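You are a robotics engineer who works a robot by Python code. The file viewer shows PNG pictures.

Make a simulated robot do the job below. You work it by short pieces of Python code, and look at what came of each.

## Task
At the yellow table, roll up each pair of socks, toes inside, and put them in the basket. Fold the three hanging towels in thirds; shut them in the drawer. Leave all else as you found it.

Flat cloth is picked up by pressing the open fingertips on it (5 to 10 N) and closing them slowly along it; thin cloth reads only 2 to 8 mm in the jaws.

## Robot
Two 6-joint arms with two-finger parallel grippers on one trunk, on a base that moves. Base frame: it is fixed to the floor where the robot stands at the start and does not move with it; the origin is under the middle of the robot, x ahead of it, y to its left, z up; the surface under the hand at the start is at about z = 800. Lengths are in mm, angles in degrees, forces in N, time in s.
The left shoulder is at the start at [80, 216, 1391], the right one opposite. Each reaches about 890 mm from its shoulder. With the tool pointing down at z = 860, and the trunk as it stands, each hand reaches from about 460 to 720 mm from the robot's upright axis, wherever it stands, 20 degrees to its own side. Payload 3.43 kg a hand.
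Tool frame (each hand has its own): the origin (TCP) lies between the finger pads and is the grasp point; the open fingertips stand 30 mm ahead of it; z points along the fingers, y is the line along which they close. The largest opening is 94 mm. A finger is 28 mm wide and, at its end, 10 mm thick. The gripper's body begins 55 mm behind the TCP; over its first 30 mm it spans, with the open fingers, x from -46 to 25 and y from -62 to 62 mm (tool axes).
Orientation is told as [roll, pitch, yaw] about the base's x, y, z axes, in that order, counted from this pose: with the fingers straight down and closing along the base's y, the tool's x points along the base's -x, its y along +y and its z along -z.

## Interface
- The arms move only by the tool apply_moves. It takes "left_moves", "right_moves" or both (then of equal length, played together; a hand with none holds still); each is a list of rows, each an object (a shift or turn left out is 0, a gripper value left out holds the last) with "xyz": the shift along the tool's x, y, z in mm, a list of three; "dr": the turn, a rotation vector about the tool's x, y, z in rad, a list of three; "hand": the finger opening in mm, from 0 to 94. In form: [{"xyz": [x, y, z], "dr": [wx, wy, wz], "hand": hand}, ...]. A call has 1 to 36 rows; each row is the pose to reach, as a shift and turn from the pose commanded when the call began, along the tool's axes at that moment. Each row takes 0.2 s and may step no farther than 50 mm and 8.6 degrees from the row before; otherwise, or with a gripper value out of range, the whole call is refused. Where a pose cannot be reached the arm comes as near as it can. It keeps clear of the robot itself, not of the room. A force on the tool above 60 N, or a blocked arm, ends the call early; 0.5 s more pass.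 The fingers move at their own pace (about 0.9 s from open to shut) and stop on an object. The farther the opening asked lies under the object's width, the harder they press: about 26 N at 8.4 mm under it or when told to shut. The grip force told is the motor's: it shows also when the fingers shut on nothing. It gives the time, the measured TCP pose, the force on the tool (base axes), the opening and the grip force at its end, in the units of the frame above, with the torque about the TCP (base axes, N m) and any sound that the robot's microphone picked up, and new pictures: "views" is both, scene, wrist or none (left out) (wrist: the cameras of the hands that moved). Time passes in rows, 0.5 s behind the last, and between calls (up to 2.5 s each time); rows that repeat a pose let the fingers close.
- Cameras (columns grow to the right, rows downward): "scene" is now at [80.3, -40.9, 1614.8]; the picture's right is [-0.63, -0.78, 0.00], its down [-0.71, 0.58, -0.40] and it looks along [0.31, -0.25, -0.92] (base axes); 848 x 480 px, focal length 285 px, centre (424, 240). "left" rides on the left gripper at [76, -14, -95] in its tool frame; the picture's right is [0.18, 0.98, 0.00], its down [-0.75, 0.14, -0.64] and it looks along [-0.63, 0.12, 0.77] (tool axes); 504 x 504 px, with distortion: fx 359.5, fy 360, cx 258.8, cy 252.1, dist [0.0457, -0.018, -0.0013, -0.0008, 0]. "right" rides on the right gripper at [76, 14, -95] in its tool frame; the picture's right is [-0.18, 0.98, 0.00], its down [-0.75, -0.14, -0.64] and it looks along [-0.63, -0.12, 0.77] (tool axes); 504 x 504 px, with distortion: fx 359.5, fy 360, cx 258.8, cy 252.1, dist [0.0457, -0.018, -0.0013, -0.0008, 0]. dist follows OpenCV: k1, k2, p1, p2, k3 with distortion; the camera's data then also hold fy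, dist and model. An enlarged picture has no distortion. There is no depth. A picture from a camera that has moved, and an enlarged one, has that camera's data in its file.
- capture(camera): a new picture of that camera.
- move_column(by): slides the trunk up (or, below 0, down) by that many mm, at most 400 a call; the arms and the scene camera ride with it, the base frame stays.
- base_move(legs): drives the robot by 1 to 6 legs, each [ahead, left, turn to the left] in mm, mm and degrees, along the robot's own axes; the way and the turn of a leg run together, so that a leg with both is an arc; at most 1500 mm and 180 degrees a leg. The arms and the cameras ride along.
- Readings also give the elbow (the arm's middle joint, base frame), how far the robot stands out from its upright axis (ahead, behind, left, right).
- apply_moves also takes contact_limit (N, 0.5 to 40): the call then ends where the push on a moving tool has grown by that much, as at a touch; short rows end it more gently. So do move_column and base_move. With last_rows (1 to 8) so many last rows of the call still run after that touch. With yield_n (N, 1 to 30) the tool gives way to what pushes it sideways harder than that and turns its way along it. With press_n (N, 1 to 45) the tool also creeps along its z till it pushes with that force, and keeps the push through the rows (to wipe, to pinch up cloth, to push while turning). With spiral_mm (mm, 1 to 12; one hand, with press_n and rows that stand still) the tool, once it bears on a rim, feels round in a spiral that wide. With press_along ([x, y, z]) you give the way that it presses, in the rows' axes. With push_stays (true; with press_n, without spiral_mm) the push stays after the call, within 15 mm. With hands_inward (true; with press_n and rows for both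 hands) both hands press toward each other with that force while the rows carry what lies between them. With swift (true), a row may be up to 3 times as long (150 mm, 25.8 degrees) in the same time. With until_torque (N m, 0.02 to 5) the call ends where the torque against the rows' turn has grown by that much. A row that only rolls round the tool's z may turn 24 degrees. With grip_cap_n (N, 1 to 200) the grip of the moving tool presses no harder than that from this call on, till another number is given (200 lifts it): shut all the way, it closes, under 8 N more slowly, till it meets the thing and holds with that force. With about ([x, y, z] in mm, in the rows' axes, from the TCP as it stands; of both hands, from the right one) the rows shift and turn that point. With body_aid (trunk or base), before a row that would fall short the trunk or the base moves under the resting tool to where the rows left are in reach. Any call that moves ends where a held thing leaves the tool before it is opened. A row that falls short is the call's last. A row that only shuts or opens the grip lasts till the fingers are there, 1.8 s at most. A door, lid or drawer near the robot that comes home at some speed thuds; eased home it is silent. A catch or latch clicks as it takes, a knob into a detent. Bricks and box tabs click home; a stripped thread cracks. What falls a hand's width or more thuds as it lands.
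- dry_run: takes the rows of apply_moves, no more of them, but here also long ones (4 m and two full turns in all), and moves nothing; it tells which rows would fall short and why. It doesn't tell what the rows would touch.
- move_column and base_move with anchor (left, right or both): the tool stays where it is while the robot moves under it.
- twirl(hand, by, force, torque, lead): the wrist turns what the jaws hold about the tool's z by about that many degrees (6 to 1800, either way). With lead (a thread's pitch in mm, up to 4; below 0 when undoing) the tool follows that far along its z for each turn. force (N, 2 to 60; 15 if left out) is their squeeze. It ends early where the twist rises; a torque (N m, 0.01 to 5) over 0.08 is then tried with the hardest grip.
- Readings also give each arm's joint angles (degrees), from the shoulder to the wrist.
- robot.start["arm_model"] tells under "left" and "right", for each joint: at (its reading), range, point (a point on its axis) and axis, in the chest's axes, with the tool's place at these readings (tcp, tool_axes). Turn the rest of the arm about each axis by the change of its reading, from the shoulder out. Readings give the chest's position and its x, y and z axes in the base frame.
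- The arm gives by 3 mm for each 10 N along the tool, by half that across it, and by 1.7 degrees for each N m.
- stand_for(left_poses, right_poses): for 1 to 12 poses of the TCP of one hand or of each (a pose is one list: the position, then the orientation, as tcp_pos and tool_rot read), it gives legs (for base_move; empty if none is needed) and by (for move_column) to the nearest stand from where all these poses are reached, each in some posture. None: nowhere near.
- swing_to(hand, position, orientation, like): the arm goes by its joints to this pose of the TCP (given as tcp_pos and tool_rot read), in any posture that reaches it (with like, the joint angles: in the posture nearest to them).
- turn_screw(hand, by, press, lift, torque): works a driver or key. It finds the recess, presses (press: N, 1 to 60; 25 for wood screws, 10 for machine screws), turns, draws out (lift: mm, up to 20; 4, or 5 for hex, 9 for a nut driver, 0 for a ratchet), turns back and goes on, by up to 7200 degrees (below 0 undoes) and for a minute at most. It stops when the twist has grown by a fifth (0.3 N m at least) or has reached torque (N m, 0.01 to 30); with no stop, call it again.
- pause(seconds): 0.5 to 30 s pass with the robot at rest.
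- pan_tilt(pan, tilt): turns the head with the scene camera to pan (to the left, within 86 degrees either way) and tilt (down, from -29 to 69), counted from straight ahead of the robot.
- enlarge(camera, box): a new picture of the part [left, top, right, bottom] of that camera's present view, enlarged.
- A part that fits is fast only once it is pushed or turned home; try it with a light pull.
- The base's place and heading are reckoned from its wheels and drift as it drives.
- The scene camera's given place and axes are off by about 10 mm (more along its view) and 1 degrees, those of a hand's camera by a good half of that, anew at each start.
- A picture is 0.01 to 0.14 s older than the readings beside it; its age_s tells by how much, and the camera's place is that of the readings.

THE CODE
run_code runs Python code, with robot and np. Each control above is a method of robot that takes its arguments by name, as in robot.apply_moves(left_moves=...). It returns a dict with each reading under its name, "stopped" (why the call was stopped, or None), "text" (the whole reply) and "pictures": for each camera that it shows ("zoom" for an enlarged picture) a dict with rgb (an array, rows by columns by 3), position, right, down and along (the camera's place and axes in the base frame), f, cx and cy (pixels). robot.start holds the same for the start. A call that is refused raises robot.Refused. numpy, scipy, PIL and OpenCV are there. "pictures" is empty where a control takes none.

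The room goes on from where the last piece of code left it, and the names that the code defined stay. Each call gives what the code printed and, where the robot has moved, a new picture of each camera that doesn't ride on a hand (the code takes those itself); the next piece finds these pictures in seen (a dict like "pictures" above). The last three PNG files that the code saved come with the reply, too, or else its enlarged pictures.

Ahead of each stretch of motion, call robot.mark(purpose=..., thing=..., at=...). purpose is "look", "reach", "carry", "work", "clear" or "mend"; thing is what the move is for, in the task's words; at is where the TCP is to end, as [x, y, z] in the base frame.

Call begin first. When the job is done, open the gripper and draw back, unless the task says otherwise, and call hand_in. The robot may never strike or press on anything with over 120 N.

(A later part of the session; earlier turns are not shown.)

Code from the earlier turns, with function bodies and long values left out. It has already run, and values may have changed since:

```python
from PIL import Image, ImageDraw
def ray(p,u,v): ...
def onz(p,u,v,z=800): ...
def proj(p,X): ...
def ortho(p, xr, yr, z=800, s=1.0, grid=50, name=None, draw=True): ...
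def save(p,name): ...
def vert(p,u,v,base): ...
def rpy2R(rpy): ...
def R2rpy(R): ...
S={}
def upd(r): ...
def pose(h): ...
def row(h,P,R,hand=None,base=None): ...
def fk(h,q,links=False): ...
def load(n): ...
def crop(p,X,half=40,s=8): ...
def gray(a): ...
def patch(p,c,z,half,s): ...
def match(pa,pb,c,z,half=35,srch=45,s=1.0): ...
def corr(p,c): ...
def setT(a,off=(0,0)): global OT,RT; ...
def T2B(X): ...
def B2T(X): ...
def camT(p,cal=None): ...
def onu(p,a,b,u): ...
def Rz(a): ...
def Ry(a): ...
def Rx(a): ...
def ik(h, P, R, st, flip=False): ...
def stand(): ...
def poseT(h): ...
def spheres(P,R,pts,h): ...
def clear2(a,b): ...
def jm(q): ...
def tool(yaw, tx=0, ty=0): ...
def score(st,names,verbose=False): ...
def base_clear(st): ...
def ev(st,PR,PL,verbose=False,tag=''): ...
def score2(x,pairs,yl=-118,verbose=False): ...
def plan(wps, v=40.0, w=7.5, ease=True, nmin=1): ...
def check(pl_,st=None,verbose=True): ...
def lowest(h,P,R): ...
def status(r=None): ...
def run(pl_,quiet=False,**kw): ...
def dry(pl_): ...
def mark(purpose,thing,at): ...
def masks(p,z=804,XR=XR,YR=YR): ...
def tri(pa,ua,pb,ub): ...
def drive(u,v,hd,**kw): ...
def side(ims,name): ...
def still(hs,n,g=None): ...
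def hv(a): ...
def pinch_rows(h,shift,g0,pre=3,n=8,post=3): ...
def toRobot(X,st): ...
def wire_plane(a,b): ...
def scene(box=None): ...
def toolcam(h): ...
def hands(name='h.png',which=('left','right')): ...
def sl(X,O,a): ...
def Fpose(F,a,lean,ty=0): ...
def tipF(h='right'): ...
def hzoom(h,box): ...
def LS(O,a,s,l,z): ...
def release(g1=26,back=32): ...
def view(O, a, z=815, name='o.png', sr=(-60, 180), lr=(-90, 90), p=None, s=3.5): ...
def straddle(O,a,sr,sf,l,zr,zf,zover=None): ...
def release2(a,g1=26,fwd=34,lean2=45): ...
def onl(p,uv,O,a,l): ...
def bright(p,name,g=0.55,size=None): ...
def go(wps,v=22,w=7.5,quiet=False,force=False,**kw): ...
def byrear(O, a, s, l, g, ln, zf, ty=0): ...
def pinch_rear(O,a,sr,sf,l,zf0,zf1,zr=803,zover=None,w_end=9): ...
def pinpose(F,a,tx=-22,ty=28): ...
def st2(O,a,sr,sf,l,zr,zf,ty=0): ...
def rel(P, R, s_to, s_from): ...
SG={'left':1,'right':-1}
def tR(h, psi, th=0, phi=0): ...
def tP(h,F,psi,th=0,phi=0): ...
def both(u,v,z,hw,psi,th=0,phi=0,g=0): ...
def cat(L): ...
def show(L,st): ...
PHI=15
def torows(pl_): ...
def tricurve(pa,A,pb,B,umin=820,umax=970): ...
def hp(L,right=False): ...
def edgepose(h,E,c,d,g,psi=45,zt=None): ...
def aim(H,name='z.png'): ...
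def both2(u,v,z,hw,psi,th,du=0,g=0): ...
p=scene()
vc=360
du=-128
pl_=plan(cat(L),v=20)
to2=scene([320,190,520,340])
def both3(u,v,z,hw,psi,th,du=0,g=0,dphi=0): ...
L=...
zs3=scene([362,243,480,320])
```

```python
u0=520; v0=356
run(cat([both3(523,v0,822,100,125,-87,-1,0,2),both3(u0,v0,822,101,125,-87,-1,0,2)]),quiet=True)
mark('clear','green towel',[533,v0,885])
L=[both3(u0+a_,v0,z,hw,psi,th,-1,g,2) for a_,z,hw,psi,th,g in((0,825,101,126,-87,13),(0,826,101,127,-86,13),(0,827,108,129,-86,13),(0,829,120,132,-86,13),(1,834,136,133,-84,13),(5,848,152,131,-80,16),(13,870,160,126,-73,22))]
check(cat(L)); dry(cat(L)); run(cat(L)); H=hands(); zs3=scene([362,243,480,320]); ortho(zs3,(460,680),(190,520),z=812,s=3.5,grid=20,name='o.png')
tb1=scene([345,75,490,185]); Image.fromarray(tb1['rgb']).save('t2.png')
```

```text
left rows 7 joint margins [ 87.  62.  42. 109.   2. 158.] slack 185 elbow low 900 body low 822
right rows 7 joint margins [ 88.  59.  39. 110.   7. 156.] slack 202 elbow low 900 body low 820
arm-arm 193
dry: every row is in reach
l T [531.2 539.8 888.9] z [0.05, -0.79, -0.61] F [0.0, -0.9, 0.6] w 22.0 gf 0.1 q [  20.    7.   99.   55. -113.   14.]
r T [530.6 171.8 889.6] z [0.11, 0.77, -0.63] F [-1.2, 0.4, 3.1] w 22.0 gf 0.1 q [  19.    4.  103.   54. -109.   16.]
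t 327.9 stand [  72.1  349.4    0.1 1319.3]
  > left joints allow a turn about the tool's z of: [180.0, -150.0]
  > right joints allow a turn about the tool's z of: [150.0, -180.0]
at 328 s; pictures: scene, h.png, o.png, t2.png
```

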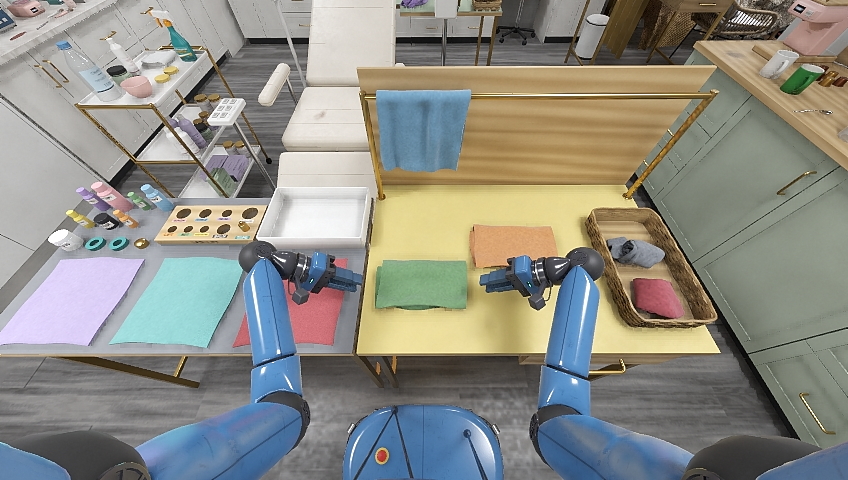

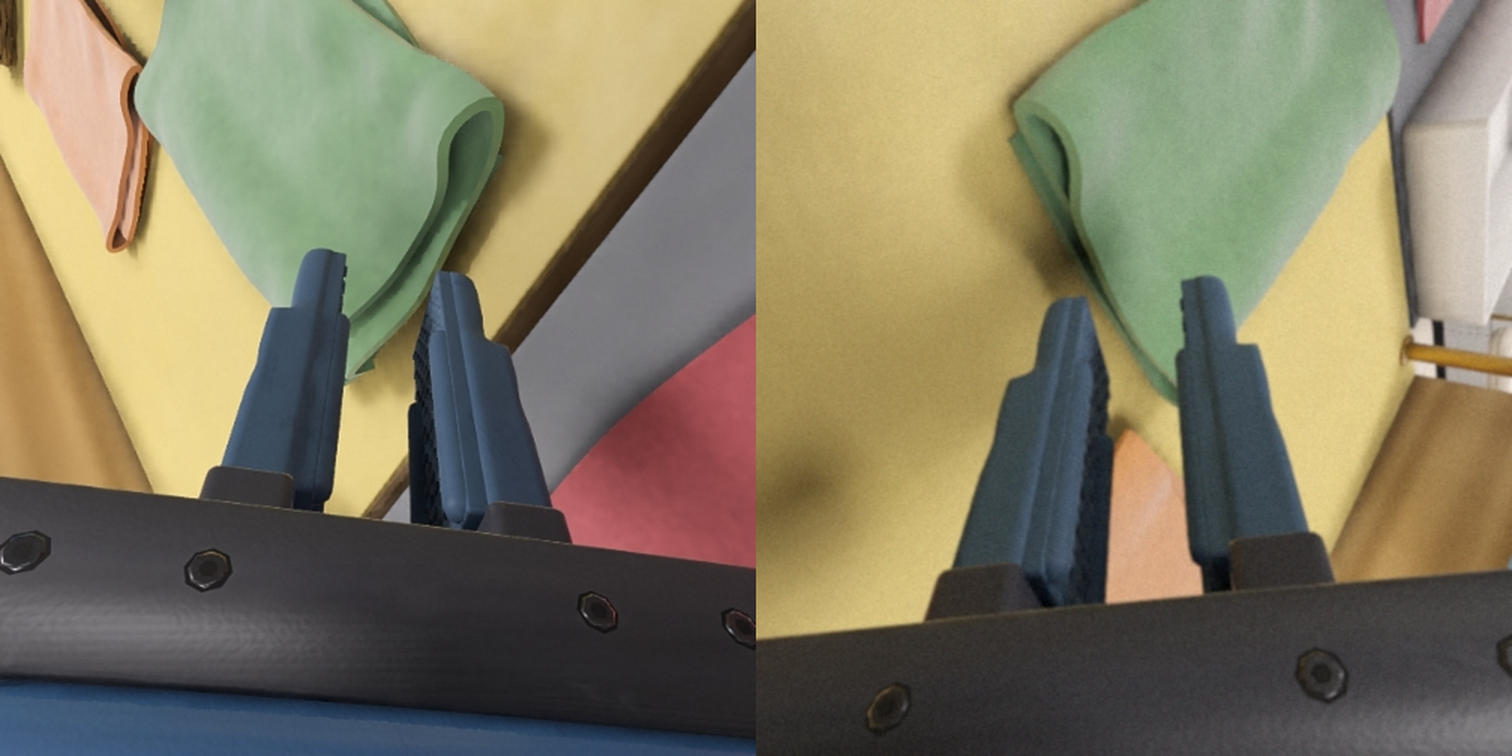

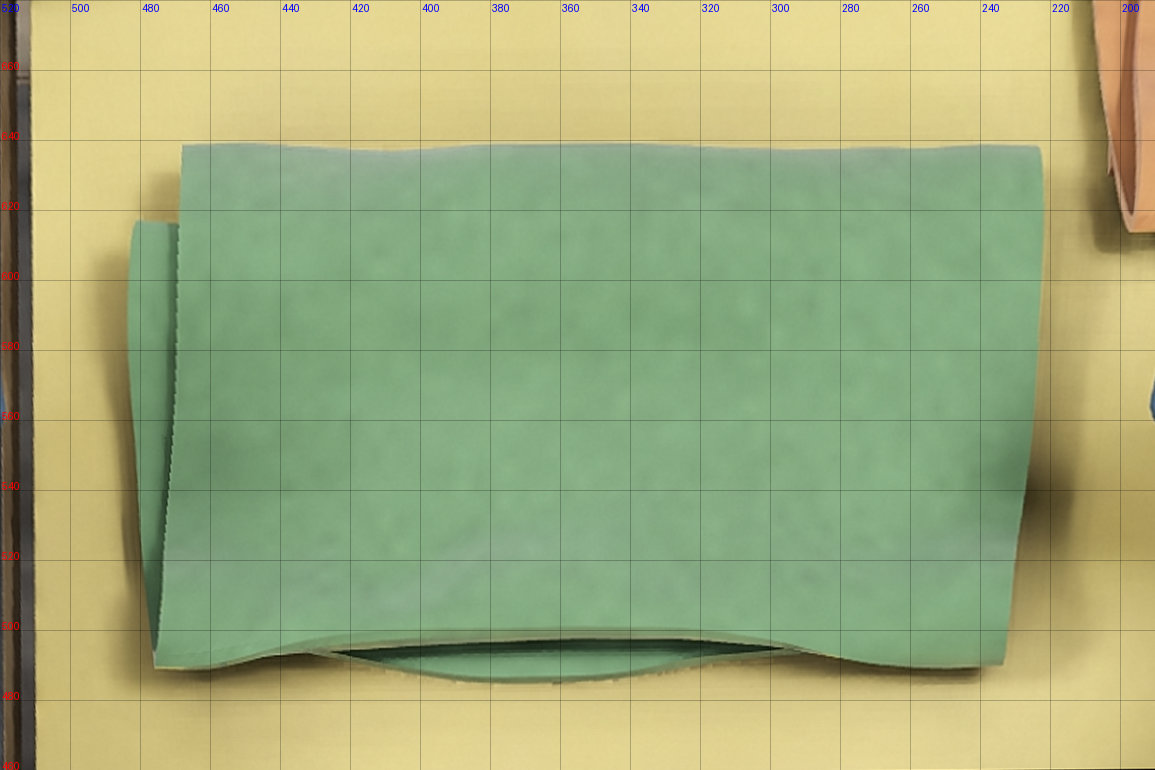

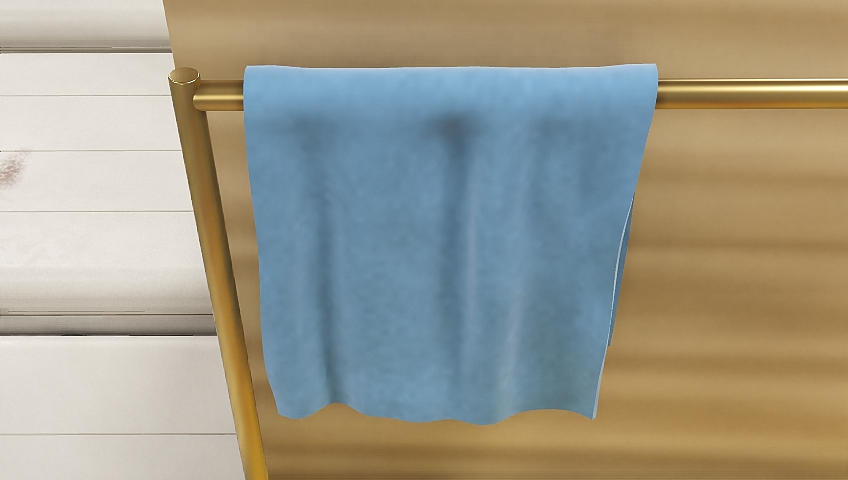

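```python
mark('reach','blue towel',[872,462,1065])
L=[both2(650,352,990,170,92,-38,0,34),both2(812,348,1115,176,48,0,0,46)]
show(L,stand()); check(plan(cat(L),v=38,w=8.2)); go(cat(L),v=38,w=8.2); H=hands()
tb1=scene([345,75,490,185]); Image.fromarray(tb1['rgb']).save('t2.png')
```

```text
l q[  21.   25.   79.   80. -106.   61.] sl 110 el 950 low 936 | r q[  21.   24.   79.   80. -106.   62.] sl 112 el 949 low 936
l q[ 14.  34.  87.  62. -76. 129.] sl 140 el 985 low 1092 | r q[ 15.  34.  87.  62. -76. 129.] sl 140 el 985 low 1092
left rows 14 joint margins [85. 75. 50. 83.  1. 43.] slack 113 elbow low 912 body low 872
right rows 14 joint margins [86. 72. 46. 84.  4. 43.] slack 115 elbow low 908 body low 875
arm-arm 316
l T [ 792.3  546.6 1122.7] z [0.65, -0.71, -0.26] F [0.5, 1.9, 3.0] w 46.1 gf 0.0 q [ 14.  34.  88.  62. -75. 129.]
r T [ 792.8  149.1 1122.5] z [0.65, 0.72, -0.25] F [-2.4, 1.7, 1.9] w 44.9 gf 0.1 q [ 15.  34.  88.  62. -76. 129.]
t 331.6 stand [  72.   349.4    0.1 1319.3]
  > left joints allow a turn about the tool's z of: [300.0, -40.0]
  > right joints allow a turn about the tool's z of: [40.0, -300.0]
at 332 s; pictures: scene, h.png, t2.png
```

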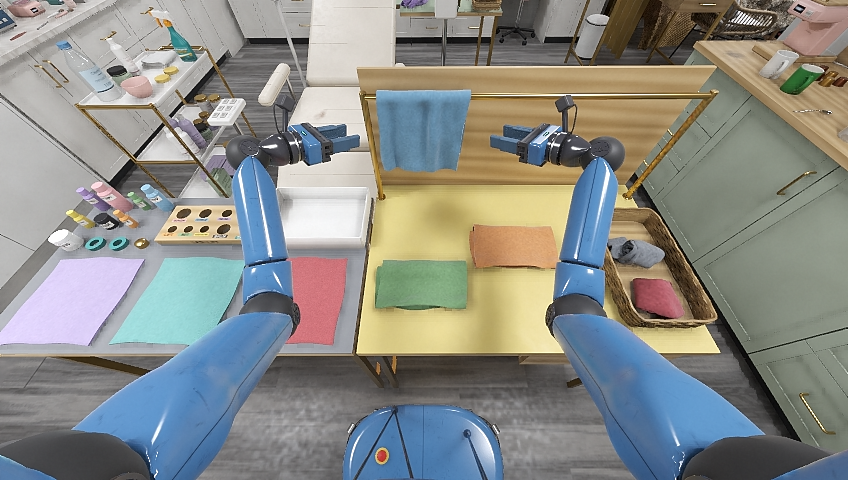

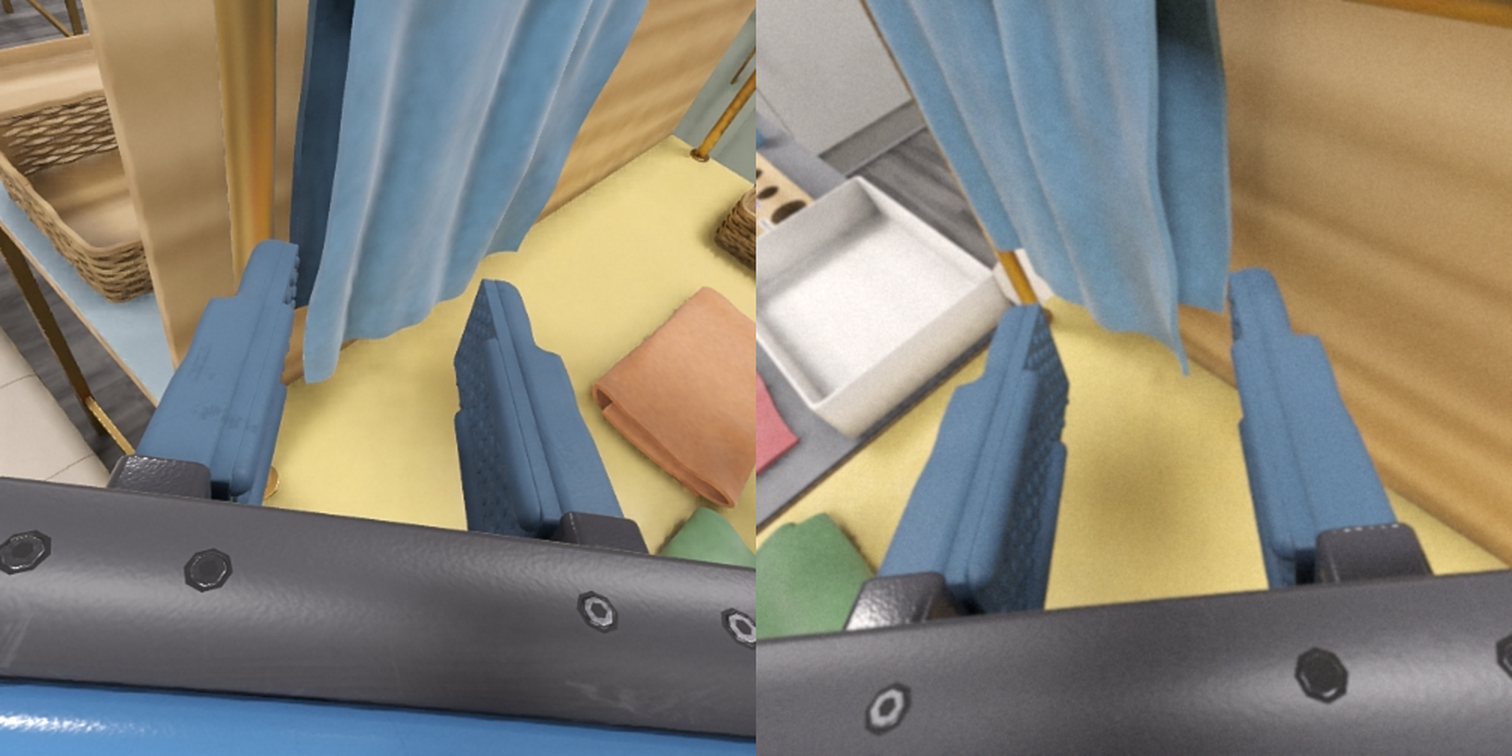

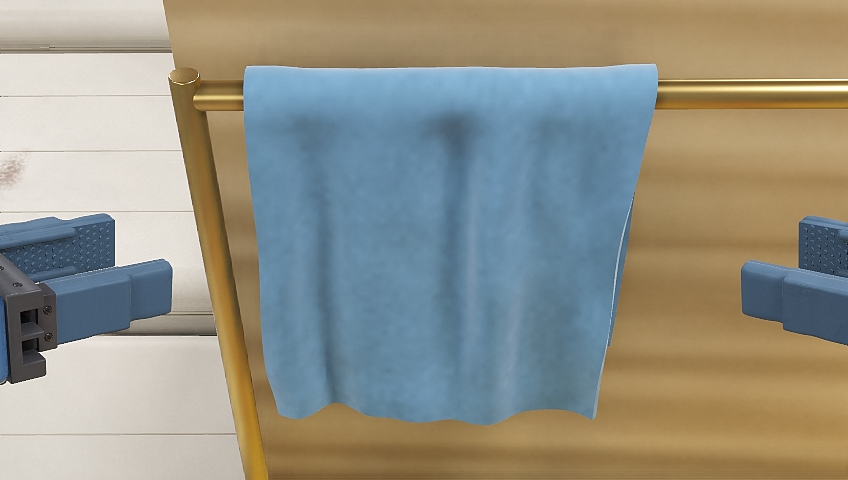

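```python
print('L front',tricurve(tb1,[(244,115),(249,170),(256,230),(259,270),(261,330),(270,385),(279,414)],H['left'],hp([(355,0),(348,60),(338,130),(331,190),(321,250),(309,305),(304,345),(305,381)])))
print('R front',tricurve(tb1,[(650,115),(637,180),(622,235),(614,290),(608,340),(596,419)],H['right'],hp([(1155,0),(1155,100),(1153,170),(1161,240),(1173,305),(1186,374)],True)))
print('corners',tri(tb1,(279,414),H['left'],(305/1.5,381/1.5)),tri(tb1,(596,419),H['right'],((1186-756)/1.5,374/1.5)))
for h,Ls,r_,v_ in(('left',[(309,20),(301,110),(293,200),(297,305)],False,462),('right',[(1222,60),(1227,170),(1226,260),(1223,312)],True,236)):
    for uv in hp(Ls,r_):
        o,d=ray(H[h],*uv); print(h,'back edge',(o+d*(v_-o[1])/d[1]).round(0))
print('post',tricurve(tb1,[(196,160),(208,230),(221,290)],H['left'],hp([(244,0),(250,130),(256,235)])))
o=H['left']['position']
for uv in hp([(222,100),(274,100)]):
    o,d=ray(H['left'],*uv); print((o+d*(493-o[1])/d[1]).round(0))
```

```text
L front [[ 896.   468.  1150.    18.8]
 [ 890.   469.  1119.     0. ]
 [ 890.   470.  1080.     0. ]
 [ 890.   472.  1052.     0. ]
 [ 890.   476.  1005.     0.1]
 [ 890.   476.   959.     0.1]
 [ 891.   472.   932.     0.1]]
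R front [[ 898.   237.  1150.    13.2]
 [ 890.   241.  1115.     0.2]
 [ 887.   246.  1080.     0.1]
 [ 885.   247.  1042.     0.1]
 [ 884.   246.  1004.     0.1]
 [ 884.   248.   936.     4.9]]
corners (array([890.7, 472.4, 932.4]), np.float64(0.07918714476746061)) (array([885.3, 249. , 937.3]), np.float64(4.673789933396083))
left back edge [ 919.  462. 1126.]
left back edge [ 920.  462. 1091.]
left back edge [ 923.  462. 1045.]
left back edge [915. 462. 975.]
right back edge [ 923.  236. 1116.]
right back edge [ 922.  236. 1070.]
right back edge [ 917.  236. 1020.]
right back edge [911. 236. 985.]
post [[ 902.   502.  1119.     0. ]
 [ 900.   502.  1073.     0. ]
 [ 902.   500.  1028.    32.4]]
[ 930.  493. 1098.]
[ 899.  493. 1115.]
at 332 s; pictures: none, as the robot has not moved
```

```python
E={'left':[890,472,1057],'right':[886,246.5,1057]}
W={'left':[edgepose('left',E['left'],5,-42,54,39),edgepose('left',E['left'],6,-14,54,38)],'right':[edgepose('right',E['right'],8,-40,46,50),edgepose('right',E['right'],8,-12,46,50)]}
for h in E: W[h][0]=(W[h][0][0]+[0,0,10],)+W[h][0][1:]
pl_=plan(W,v=22)
pl_['left']+=[edgepose('left',E['left'],6.3,d,54,38) for d in(-3,7,15)]
pl_['right']+=[edgepose('right',E['right'],8,d,46,50) for d in(-1,10,18)]
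check(pl_); dry(pl_); run(pl_); H=hands(); to2=scene([345,75,490,185]); Image.fromarray(to2['rgb']).save('t1.png')
```

```text
left rows 10 joint margins [ 94.  87.  59. 103.  42.  40.] slack 89 elbow low 971 body low 1034
right rows 10 joint margins [ 93.  82.  59. 101.  41.  44.] slack 61 elbow low 984 body low 1034
arm-arm 164
dry: every row is in reach
l T [ 865.1  464.2 1064.3] z [0.76, -0.6, -0.26] F [-0.6, 2.4, 3.6] w 54.0 gf 0.1 q [  2.  37.  72.  52. -52. 129.]
r T [ 867.   247.6 1063.4] z [0.62, 0.74, -0.26] F [-1.6, 0.1, 2.6] w 44.9 gf 0.0 q [  4.  42.  62.  64. -60. 116.]
t 334.1 stand [  72.1  349.4    0.1 1319.3]
  > left joints allow a turn about the tool's z of: [300.0, -40.0]
  > right joints allow a turn about the tool's z of: [50.0, -280.0]
at 334 s; pictures: scene, h.png, t1.png
```

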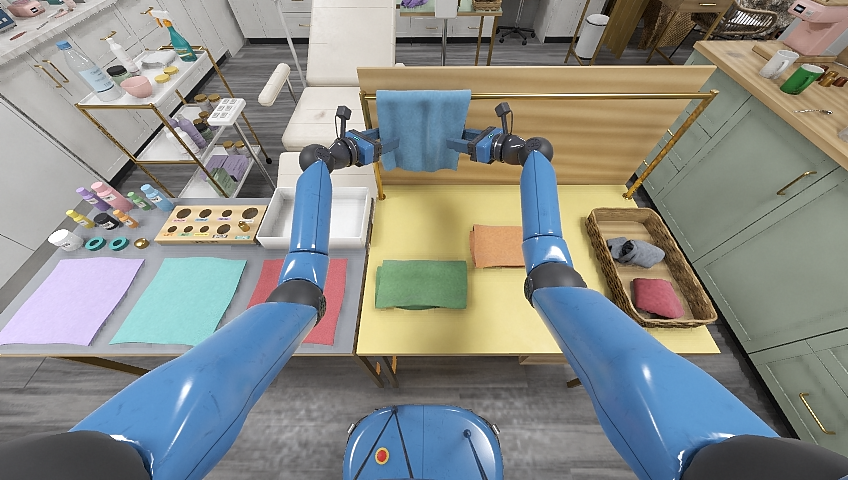

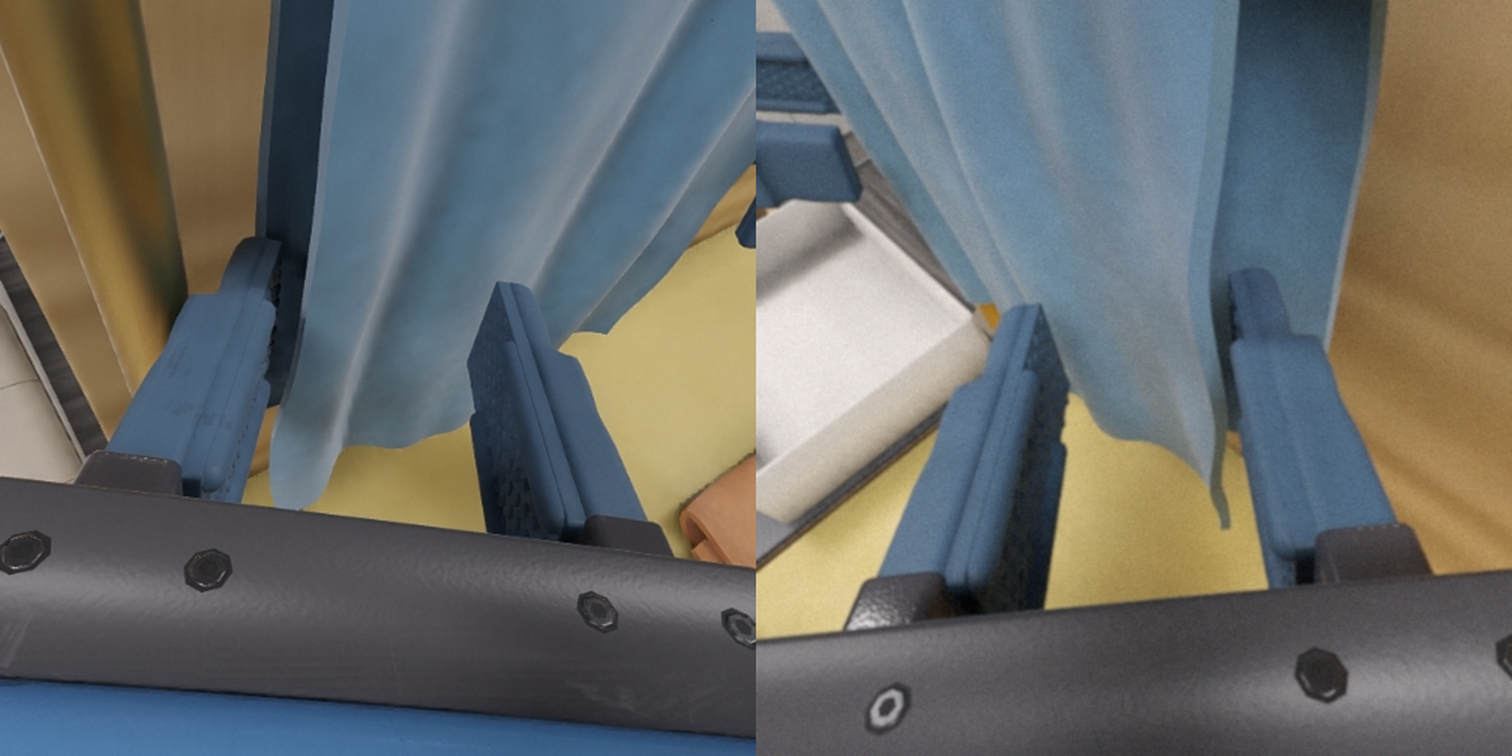

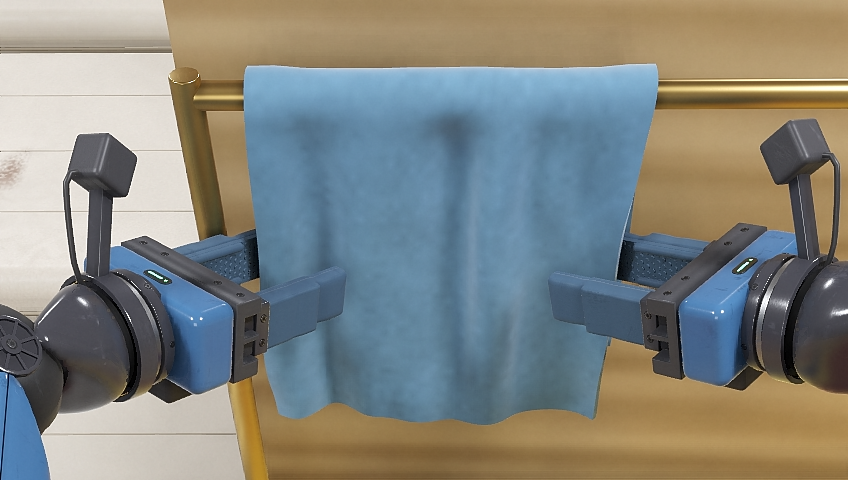

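```python
L={'left':[edgepose('left',E['left'],c,d,g,ps) for c,d,g,ps in((2,16,42,42),(-5,16,28,47),(-11,16,15,51))]+[(*edgepose('left',E['left'],-16,16,3,52)[:2],0)]*4,
   'right':[edgepose('right',E['right'],c,17,g,50) for c,g in((2,35),(-4,24),(-9,13))]+[(*edgepose('right',E['right'],-13,17,3,50)[:2],0)]*4}
run(L); H=hands(); to2=scene([345,75,490,185]); Image.fromarray(to2['rgb']).save('t1.png'); print(tipF('left'),tipF('right'))
```

```text
l T [ 868.5  471.4 1064.2] z [0.6, -0.76, -0.26] F [1.6, 1.7, 2.5] w 3.1 gf 26.0 q [  6.  44.  58.  66. -63. 112.]
r T [ 867.3  246.6 1065.1] z [0.62, 0.74, -0.26] F [-1.9, 1.0, 2.9] w 3.4 gf 26.3 q [  4.  42.  62.  63. -61. 116.]
t 335.5 stand [  72.2  349.4    0.1 1319.3]
  > left_mean force: [1.08, 1.42, 2.87]
  > right_mean force: [-1.86, 0.95, 2.82]
  > left joints allow a turn about the tool's z of: [280.0, -60.0]
  > right joints allow a turn about the tool's z of: [50.0, -280.0]
[ 886.4  448.6 1056.4] [ 885.9  268.8 1057.2]
at 337 s; pictures: scene, h.png, t1.png
```

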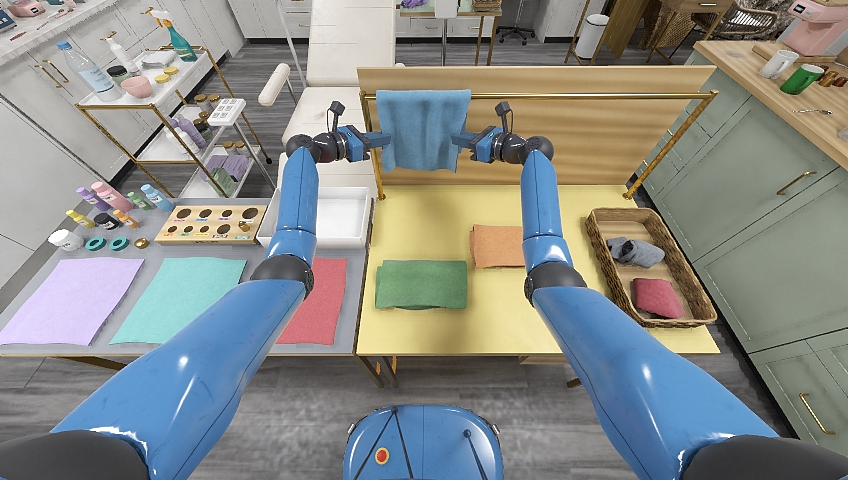

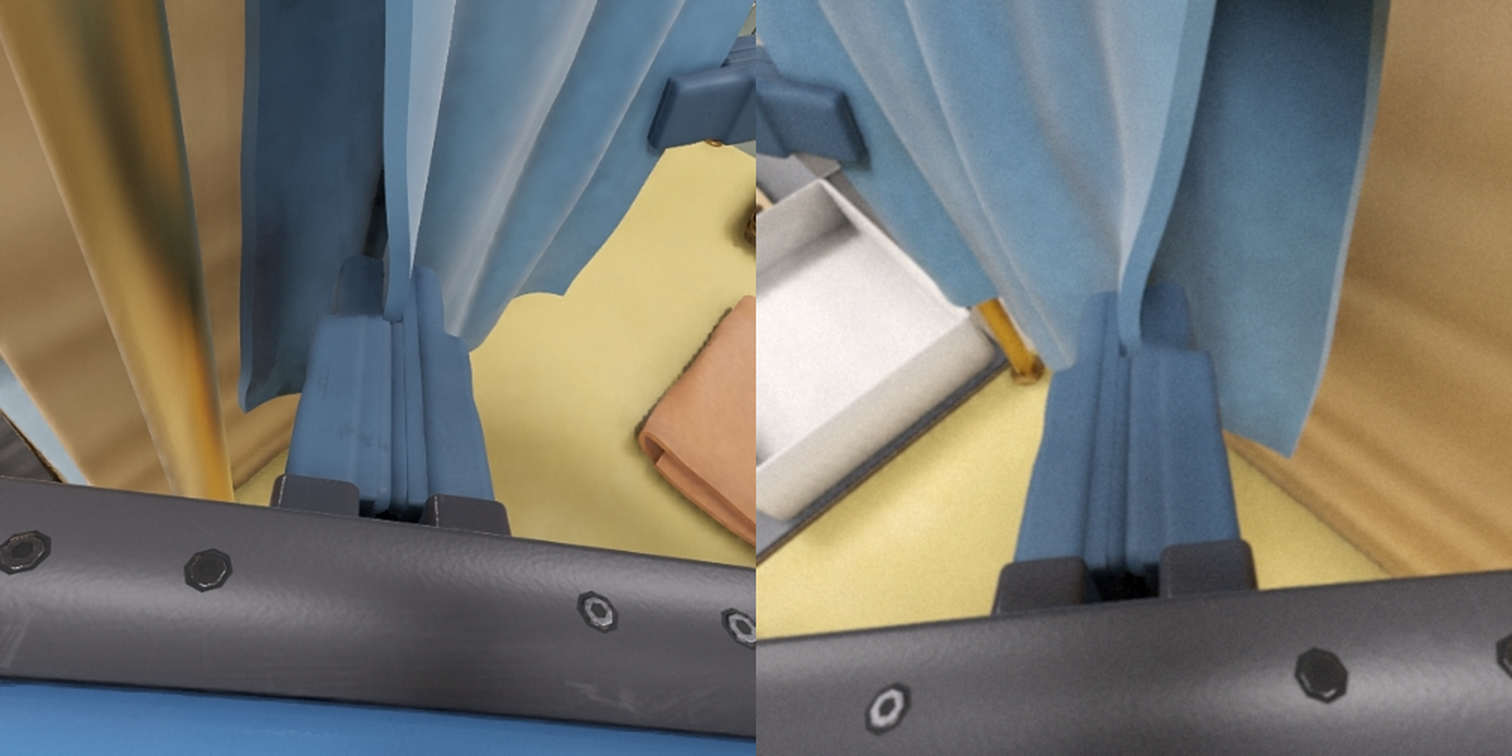

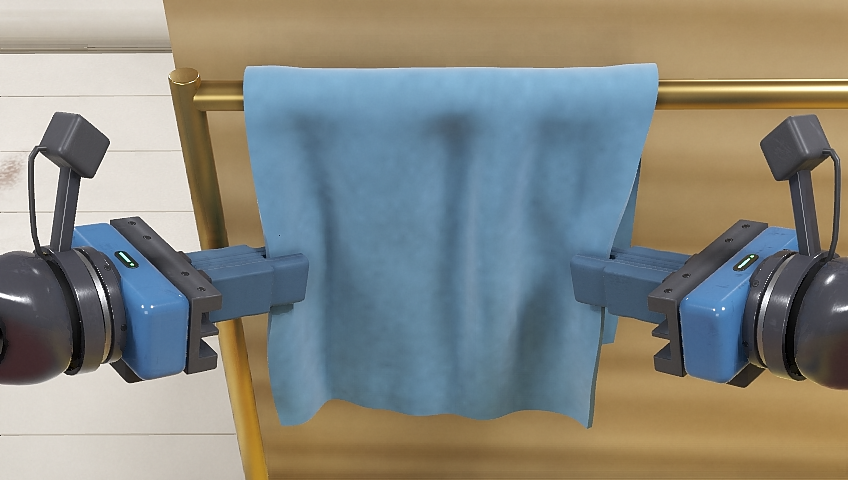

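```python
vc=358.5
mark('carry','blue towel off the rail to the table',[450,60,1200])
L=[both(845,vc,1072,92,57,0,PHI),both(785,vc,1125,96,67,0,PHI),both(700,vc,1190,98,73,0,PHI),both(600,vc-4,1205,98,74,0,PHI),both(512,vc-8,1190,98,72,0,PHI)]
pl_=plan(cat(L),v=30); check(pl_)
go(cat(L),v=30,quiet=True); p=scene(); Image.fromarray(p['rgb']).save('s0.png')
assert S['left_gripper_width']>2 and S['right_gripper_width']>2
r=drive(5,55,0)
p=scene(); ortho(p,(300,1000),(-430,560),z=800,s=1.0,name='o2.png')
to2=scene([330,180,530,330]); Image.fromarray(to2['rgb']).save('t1.png')
```

```text
left rows 15 joint margins [88. 82.  9. 80. 11. 19.] slack 64 elbow low 926 body low 1039
right rows 15 joint margins [88. 82.  9. 80. 11. 19.] slack 71 elbow low 925 body low 1039
arm-arm 172
l T [ 437.1  176.4 1199.4] z [0.3, -0.92, -0.26] F [0.7, 0.8, 1.5] w 3.1 gf 26.3 q [  18.   16.  138.   84. -104.  154.]
r T [ 436.   -76.  1198.2] z [0.3, 0.92, -0.26] F [-1.7, 1.2, 2.0] w 3.1 gf 25.7 q [  19.   16.  138.   84. -104.  153.]
t 344.5 stand [   5.    51.2   -0.2 1319.3]
at 346 s; pictures: scene, s0.png, o2.png, t1.png
```

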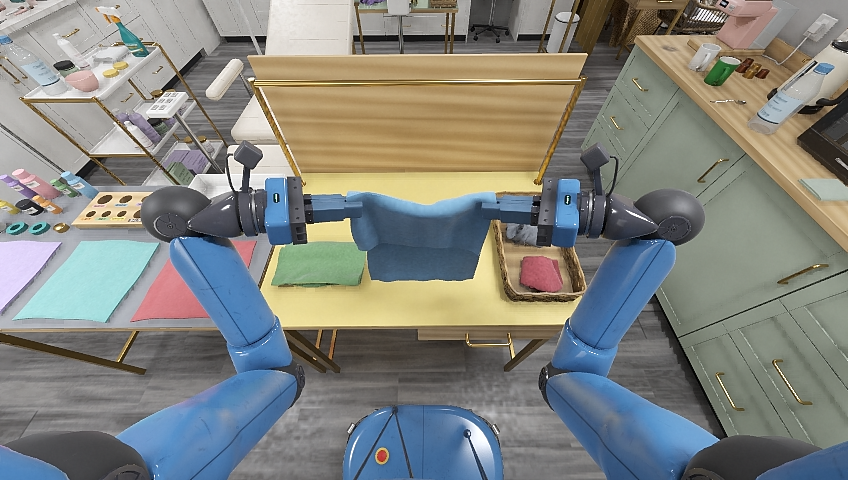

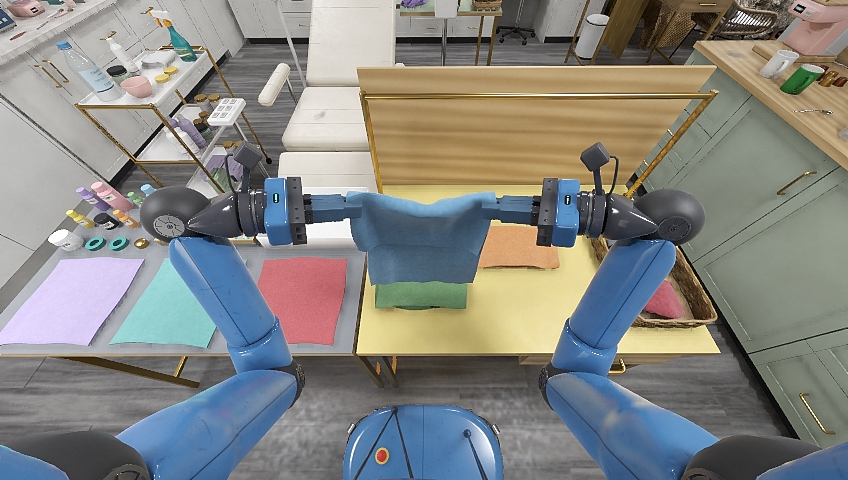

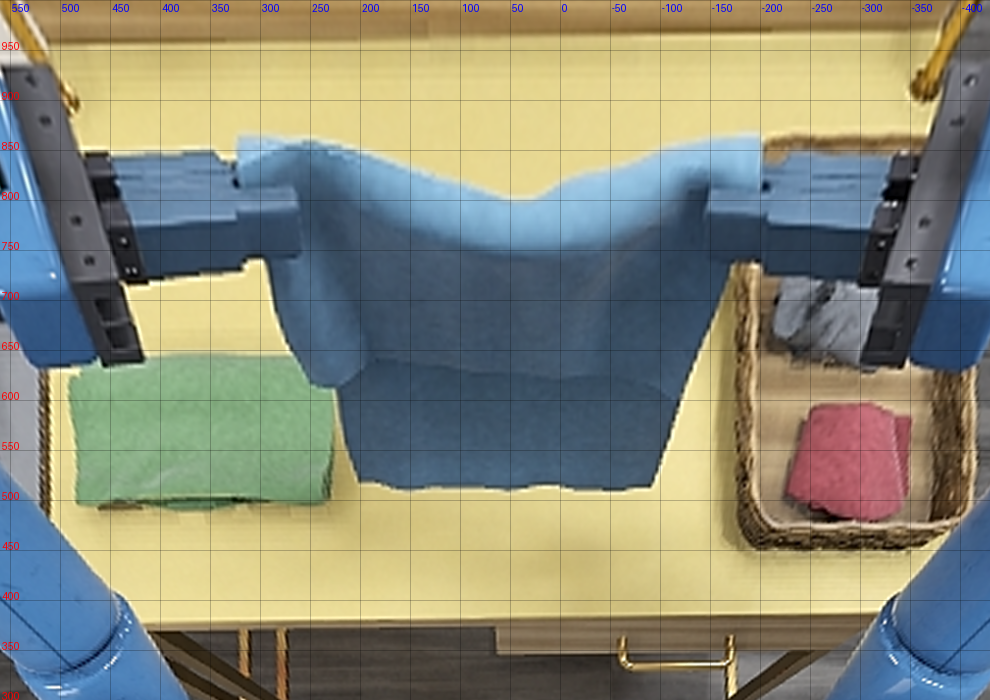

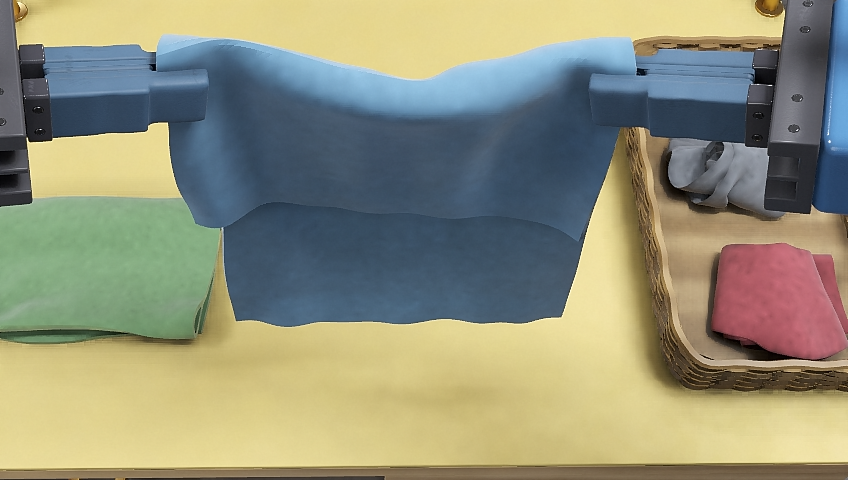

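```python
vc=56; du=-198
mark('work','blue towel, fold in thirds',[770+du,vc,942])
L=[both(618+du,53,1153,99,72,0,PHI),both(601+du,vc,1113,99,71,0,PHI),both(616+du,vc,1079,99,73,0,PHI),both(666+du,vc,1036,99,76,0,PHI),both(725+du,vc,982,99,80,0,PHI),both(772+du,vc,937,99,84,0,PHI)]
pl_=plan(cat(L),v=20); check(pl_)
go(cat(L),v=20); H=hands(); to2=scene([320,190,520,340]); Image.fromarray(to2['rgb']).save('t1.png')
ortho(to2,(380,660),(-110,240),z=804,s=3,grid=20,name='o.png')
```

```text
left rows 19 joint margins [84. 64.  6. 80. 11. 20.] slack 107 elbow low 901 body low 914
right rows 19 joint margins [86. 64.  6. 80. 11. 20.] slack 108 elbow low 900 body low 914
arm-arm 193
l T [570.8 185.1 944.6] z [0.1, -0.96, -0.26] F [1.0, -0.2, 1.2] w 3.1 gf 25.9 q [ 14.  20.  78.  76. -99.  96.]
r T [571.2 -70.6 945. ] z [0.1, 0.96, -0.26] F [-2.6, 0.8, 3.7] w 3.1 gf 26.0 q [ 13.  20.  79.  76. -98.  96.]
t 350.4 stand [   5.    52.6   -0.2 1319.3]
  > left joints allow a turn about the tool's z of: [260.0, -70.0]
  > right joints allow a turn about the tool's z of: [70.0, -260.0]
at 351 s; pictures: scene, h.png, t1.png, o.png
```

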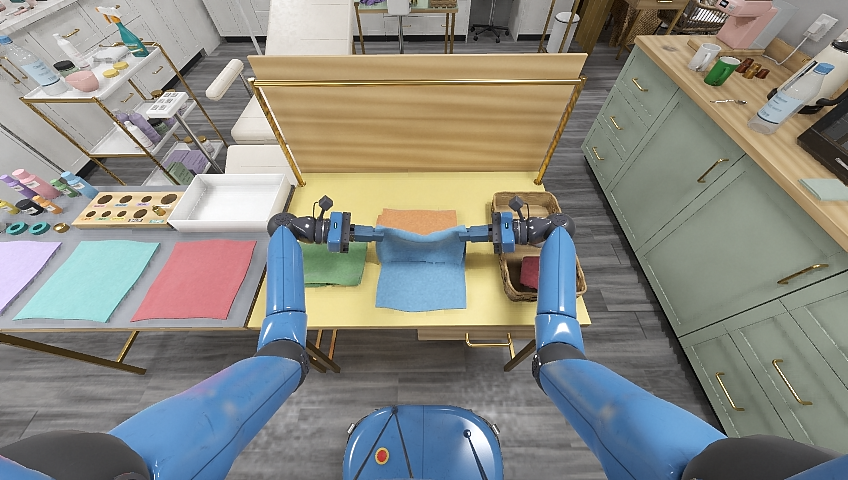

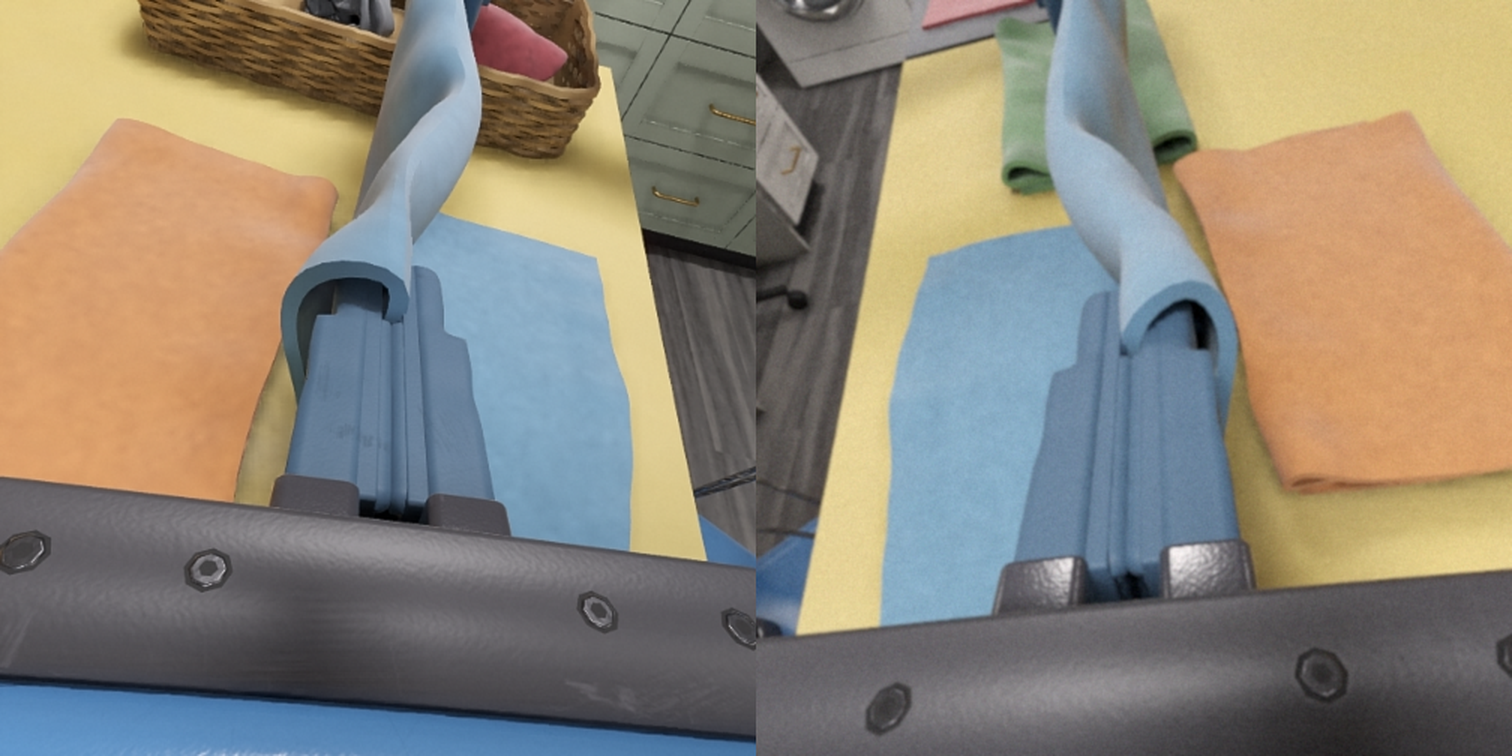

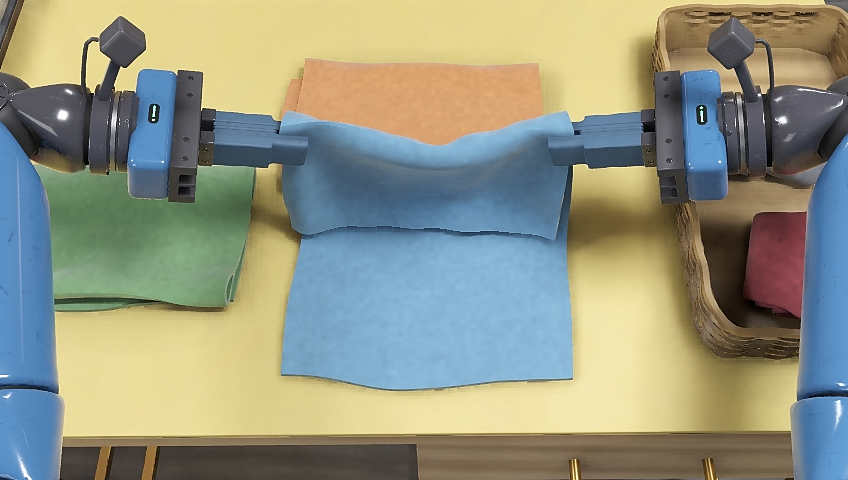

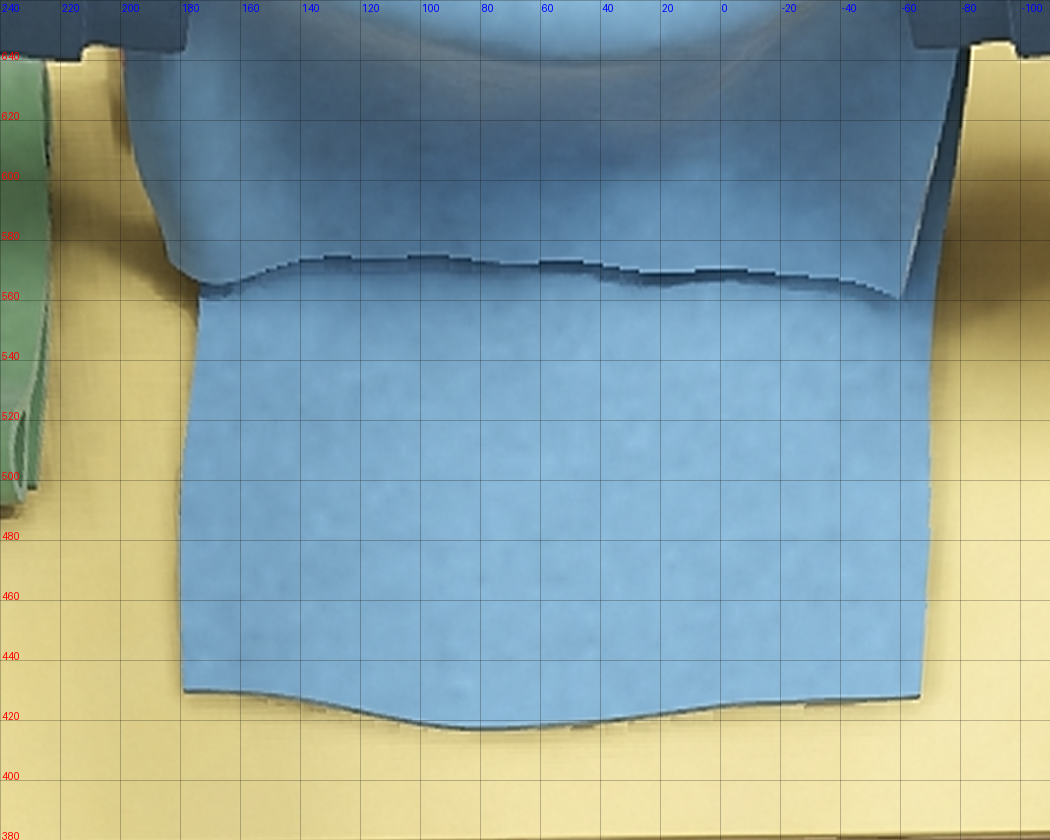

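```python
mark('work','blue towel, fold in thirds',[443,56,843])
L=[both3(540,55,932,100,93,-16,0,0,2),both3(497,55,910,100,106,-39,0,0,2),both3(464,56,869,100,121,-63,0,0,2),both3(449,56,823,101,133,-86,0,0,2)]
check(plan(cat(L),v=18)); go(cat(L),v=18); H=hands(); zs3=scene([362,243,480,320]); ortho(zs3,(390,610),(-110,220),z=812,s=3.5,grid=20,name='o.png')
```

```text
left rows 15 joint margins [92. 61. 41. 86.  4. 81.] slack 108 elbow low 900 body low 833
right rows 15 joint margins [94. 59. 39. 88.  7. 80.] slack 112 elbow low 900 body low 831
arm-arm 191
l T [443.9 178.1 843.3] z [0.18, -0.71, -0.68] F [-0.2, -0.6, 1.7] w 3.1 gf 26.9 q [ 10.  -4. 106.  47. -95.   5.]
r T [441.1 -66.  844. ] z [0.24, 0.71, -0.67] F [-0.4, 1.1, 4.2] w 2.9 gf 25.6 q [  9.  -7. 108.  47. -90.   5.]
t 354.2 stand [   5.2   52.5   -0.2 1319.3]
  > left joints allow a turn about the tool's z of: [170.0, -160.0]
  > right joints allow a turn about the tool's z of: [160.0, -170.0]
at 354 s; pictures: scene, h.png, o.png
```

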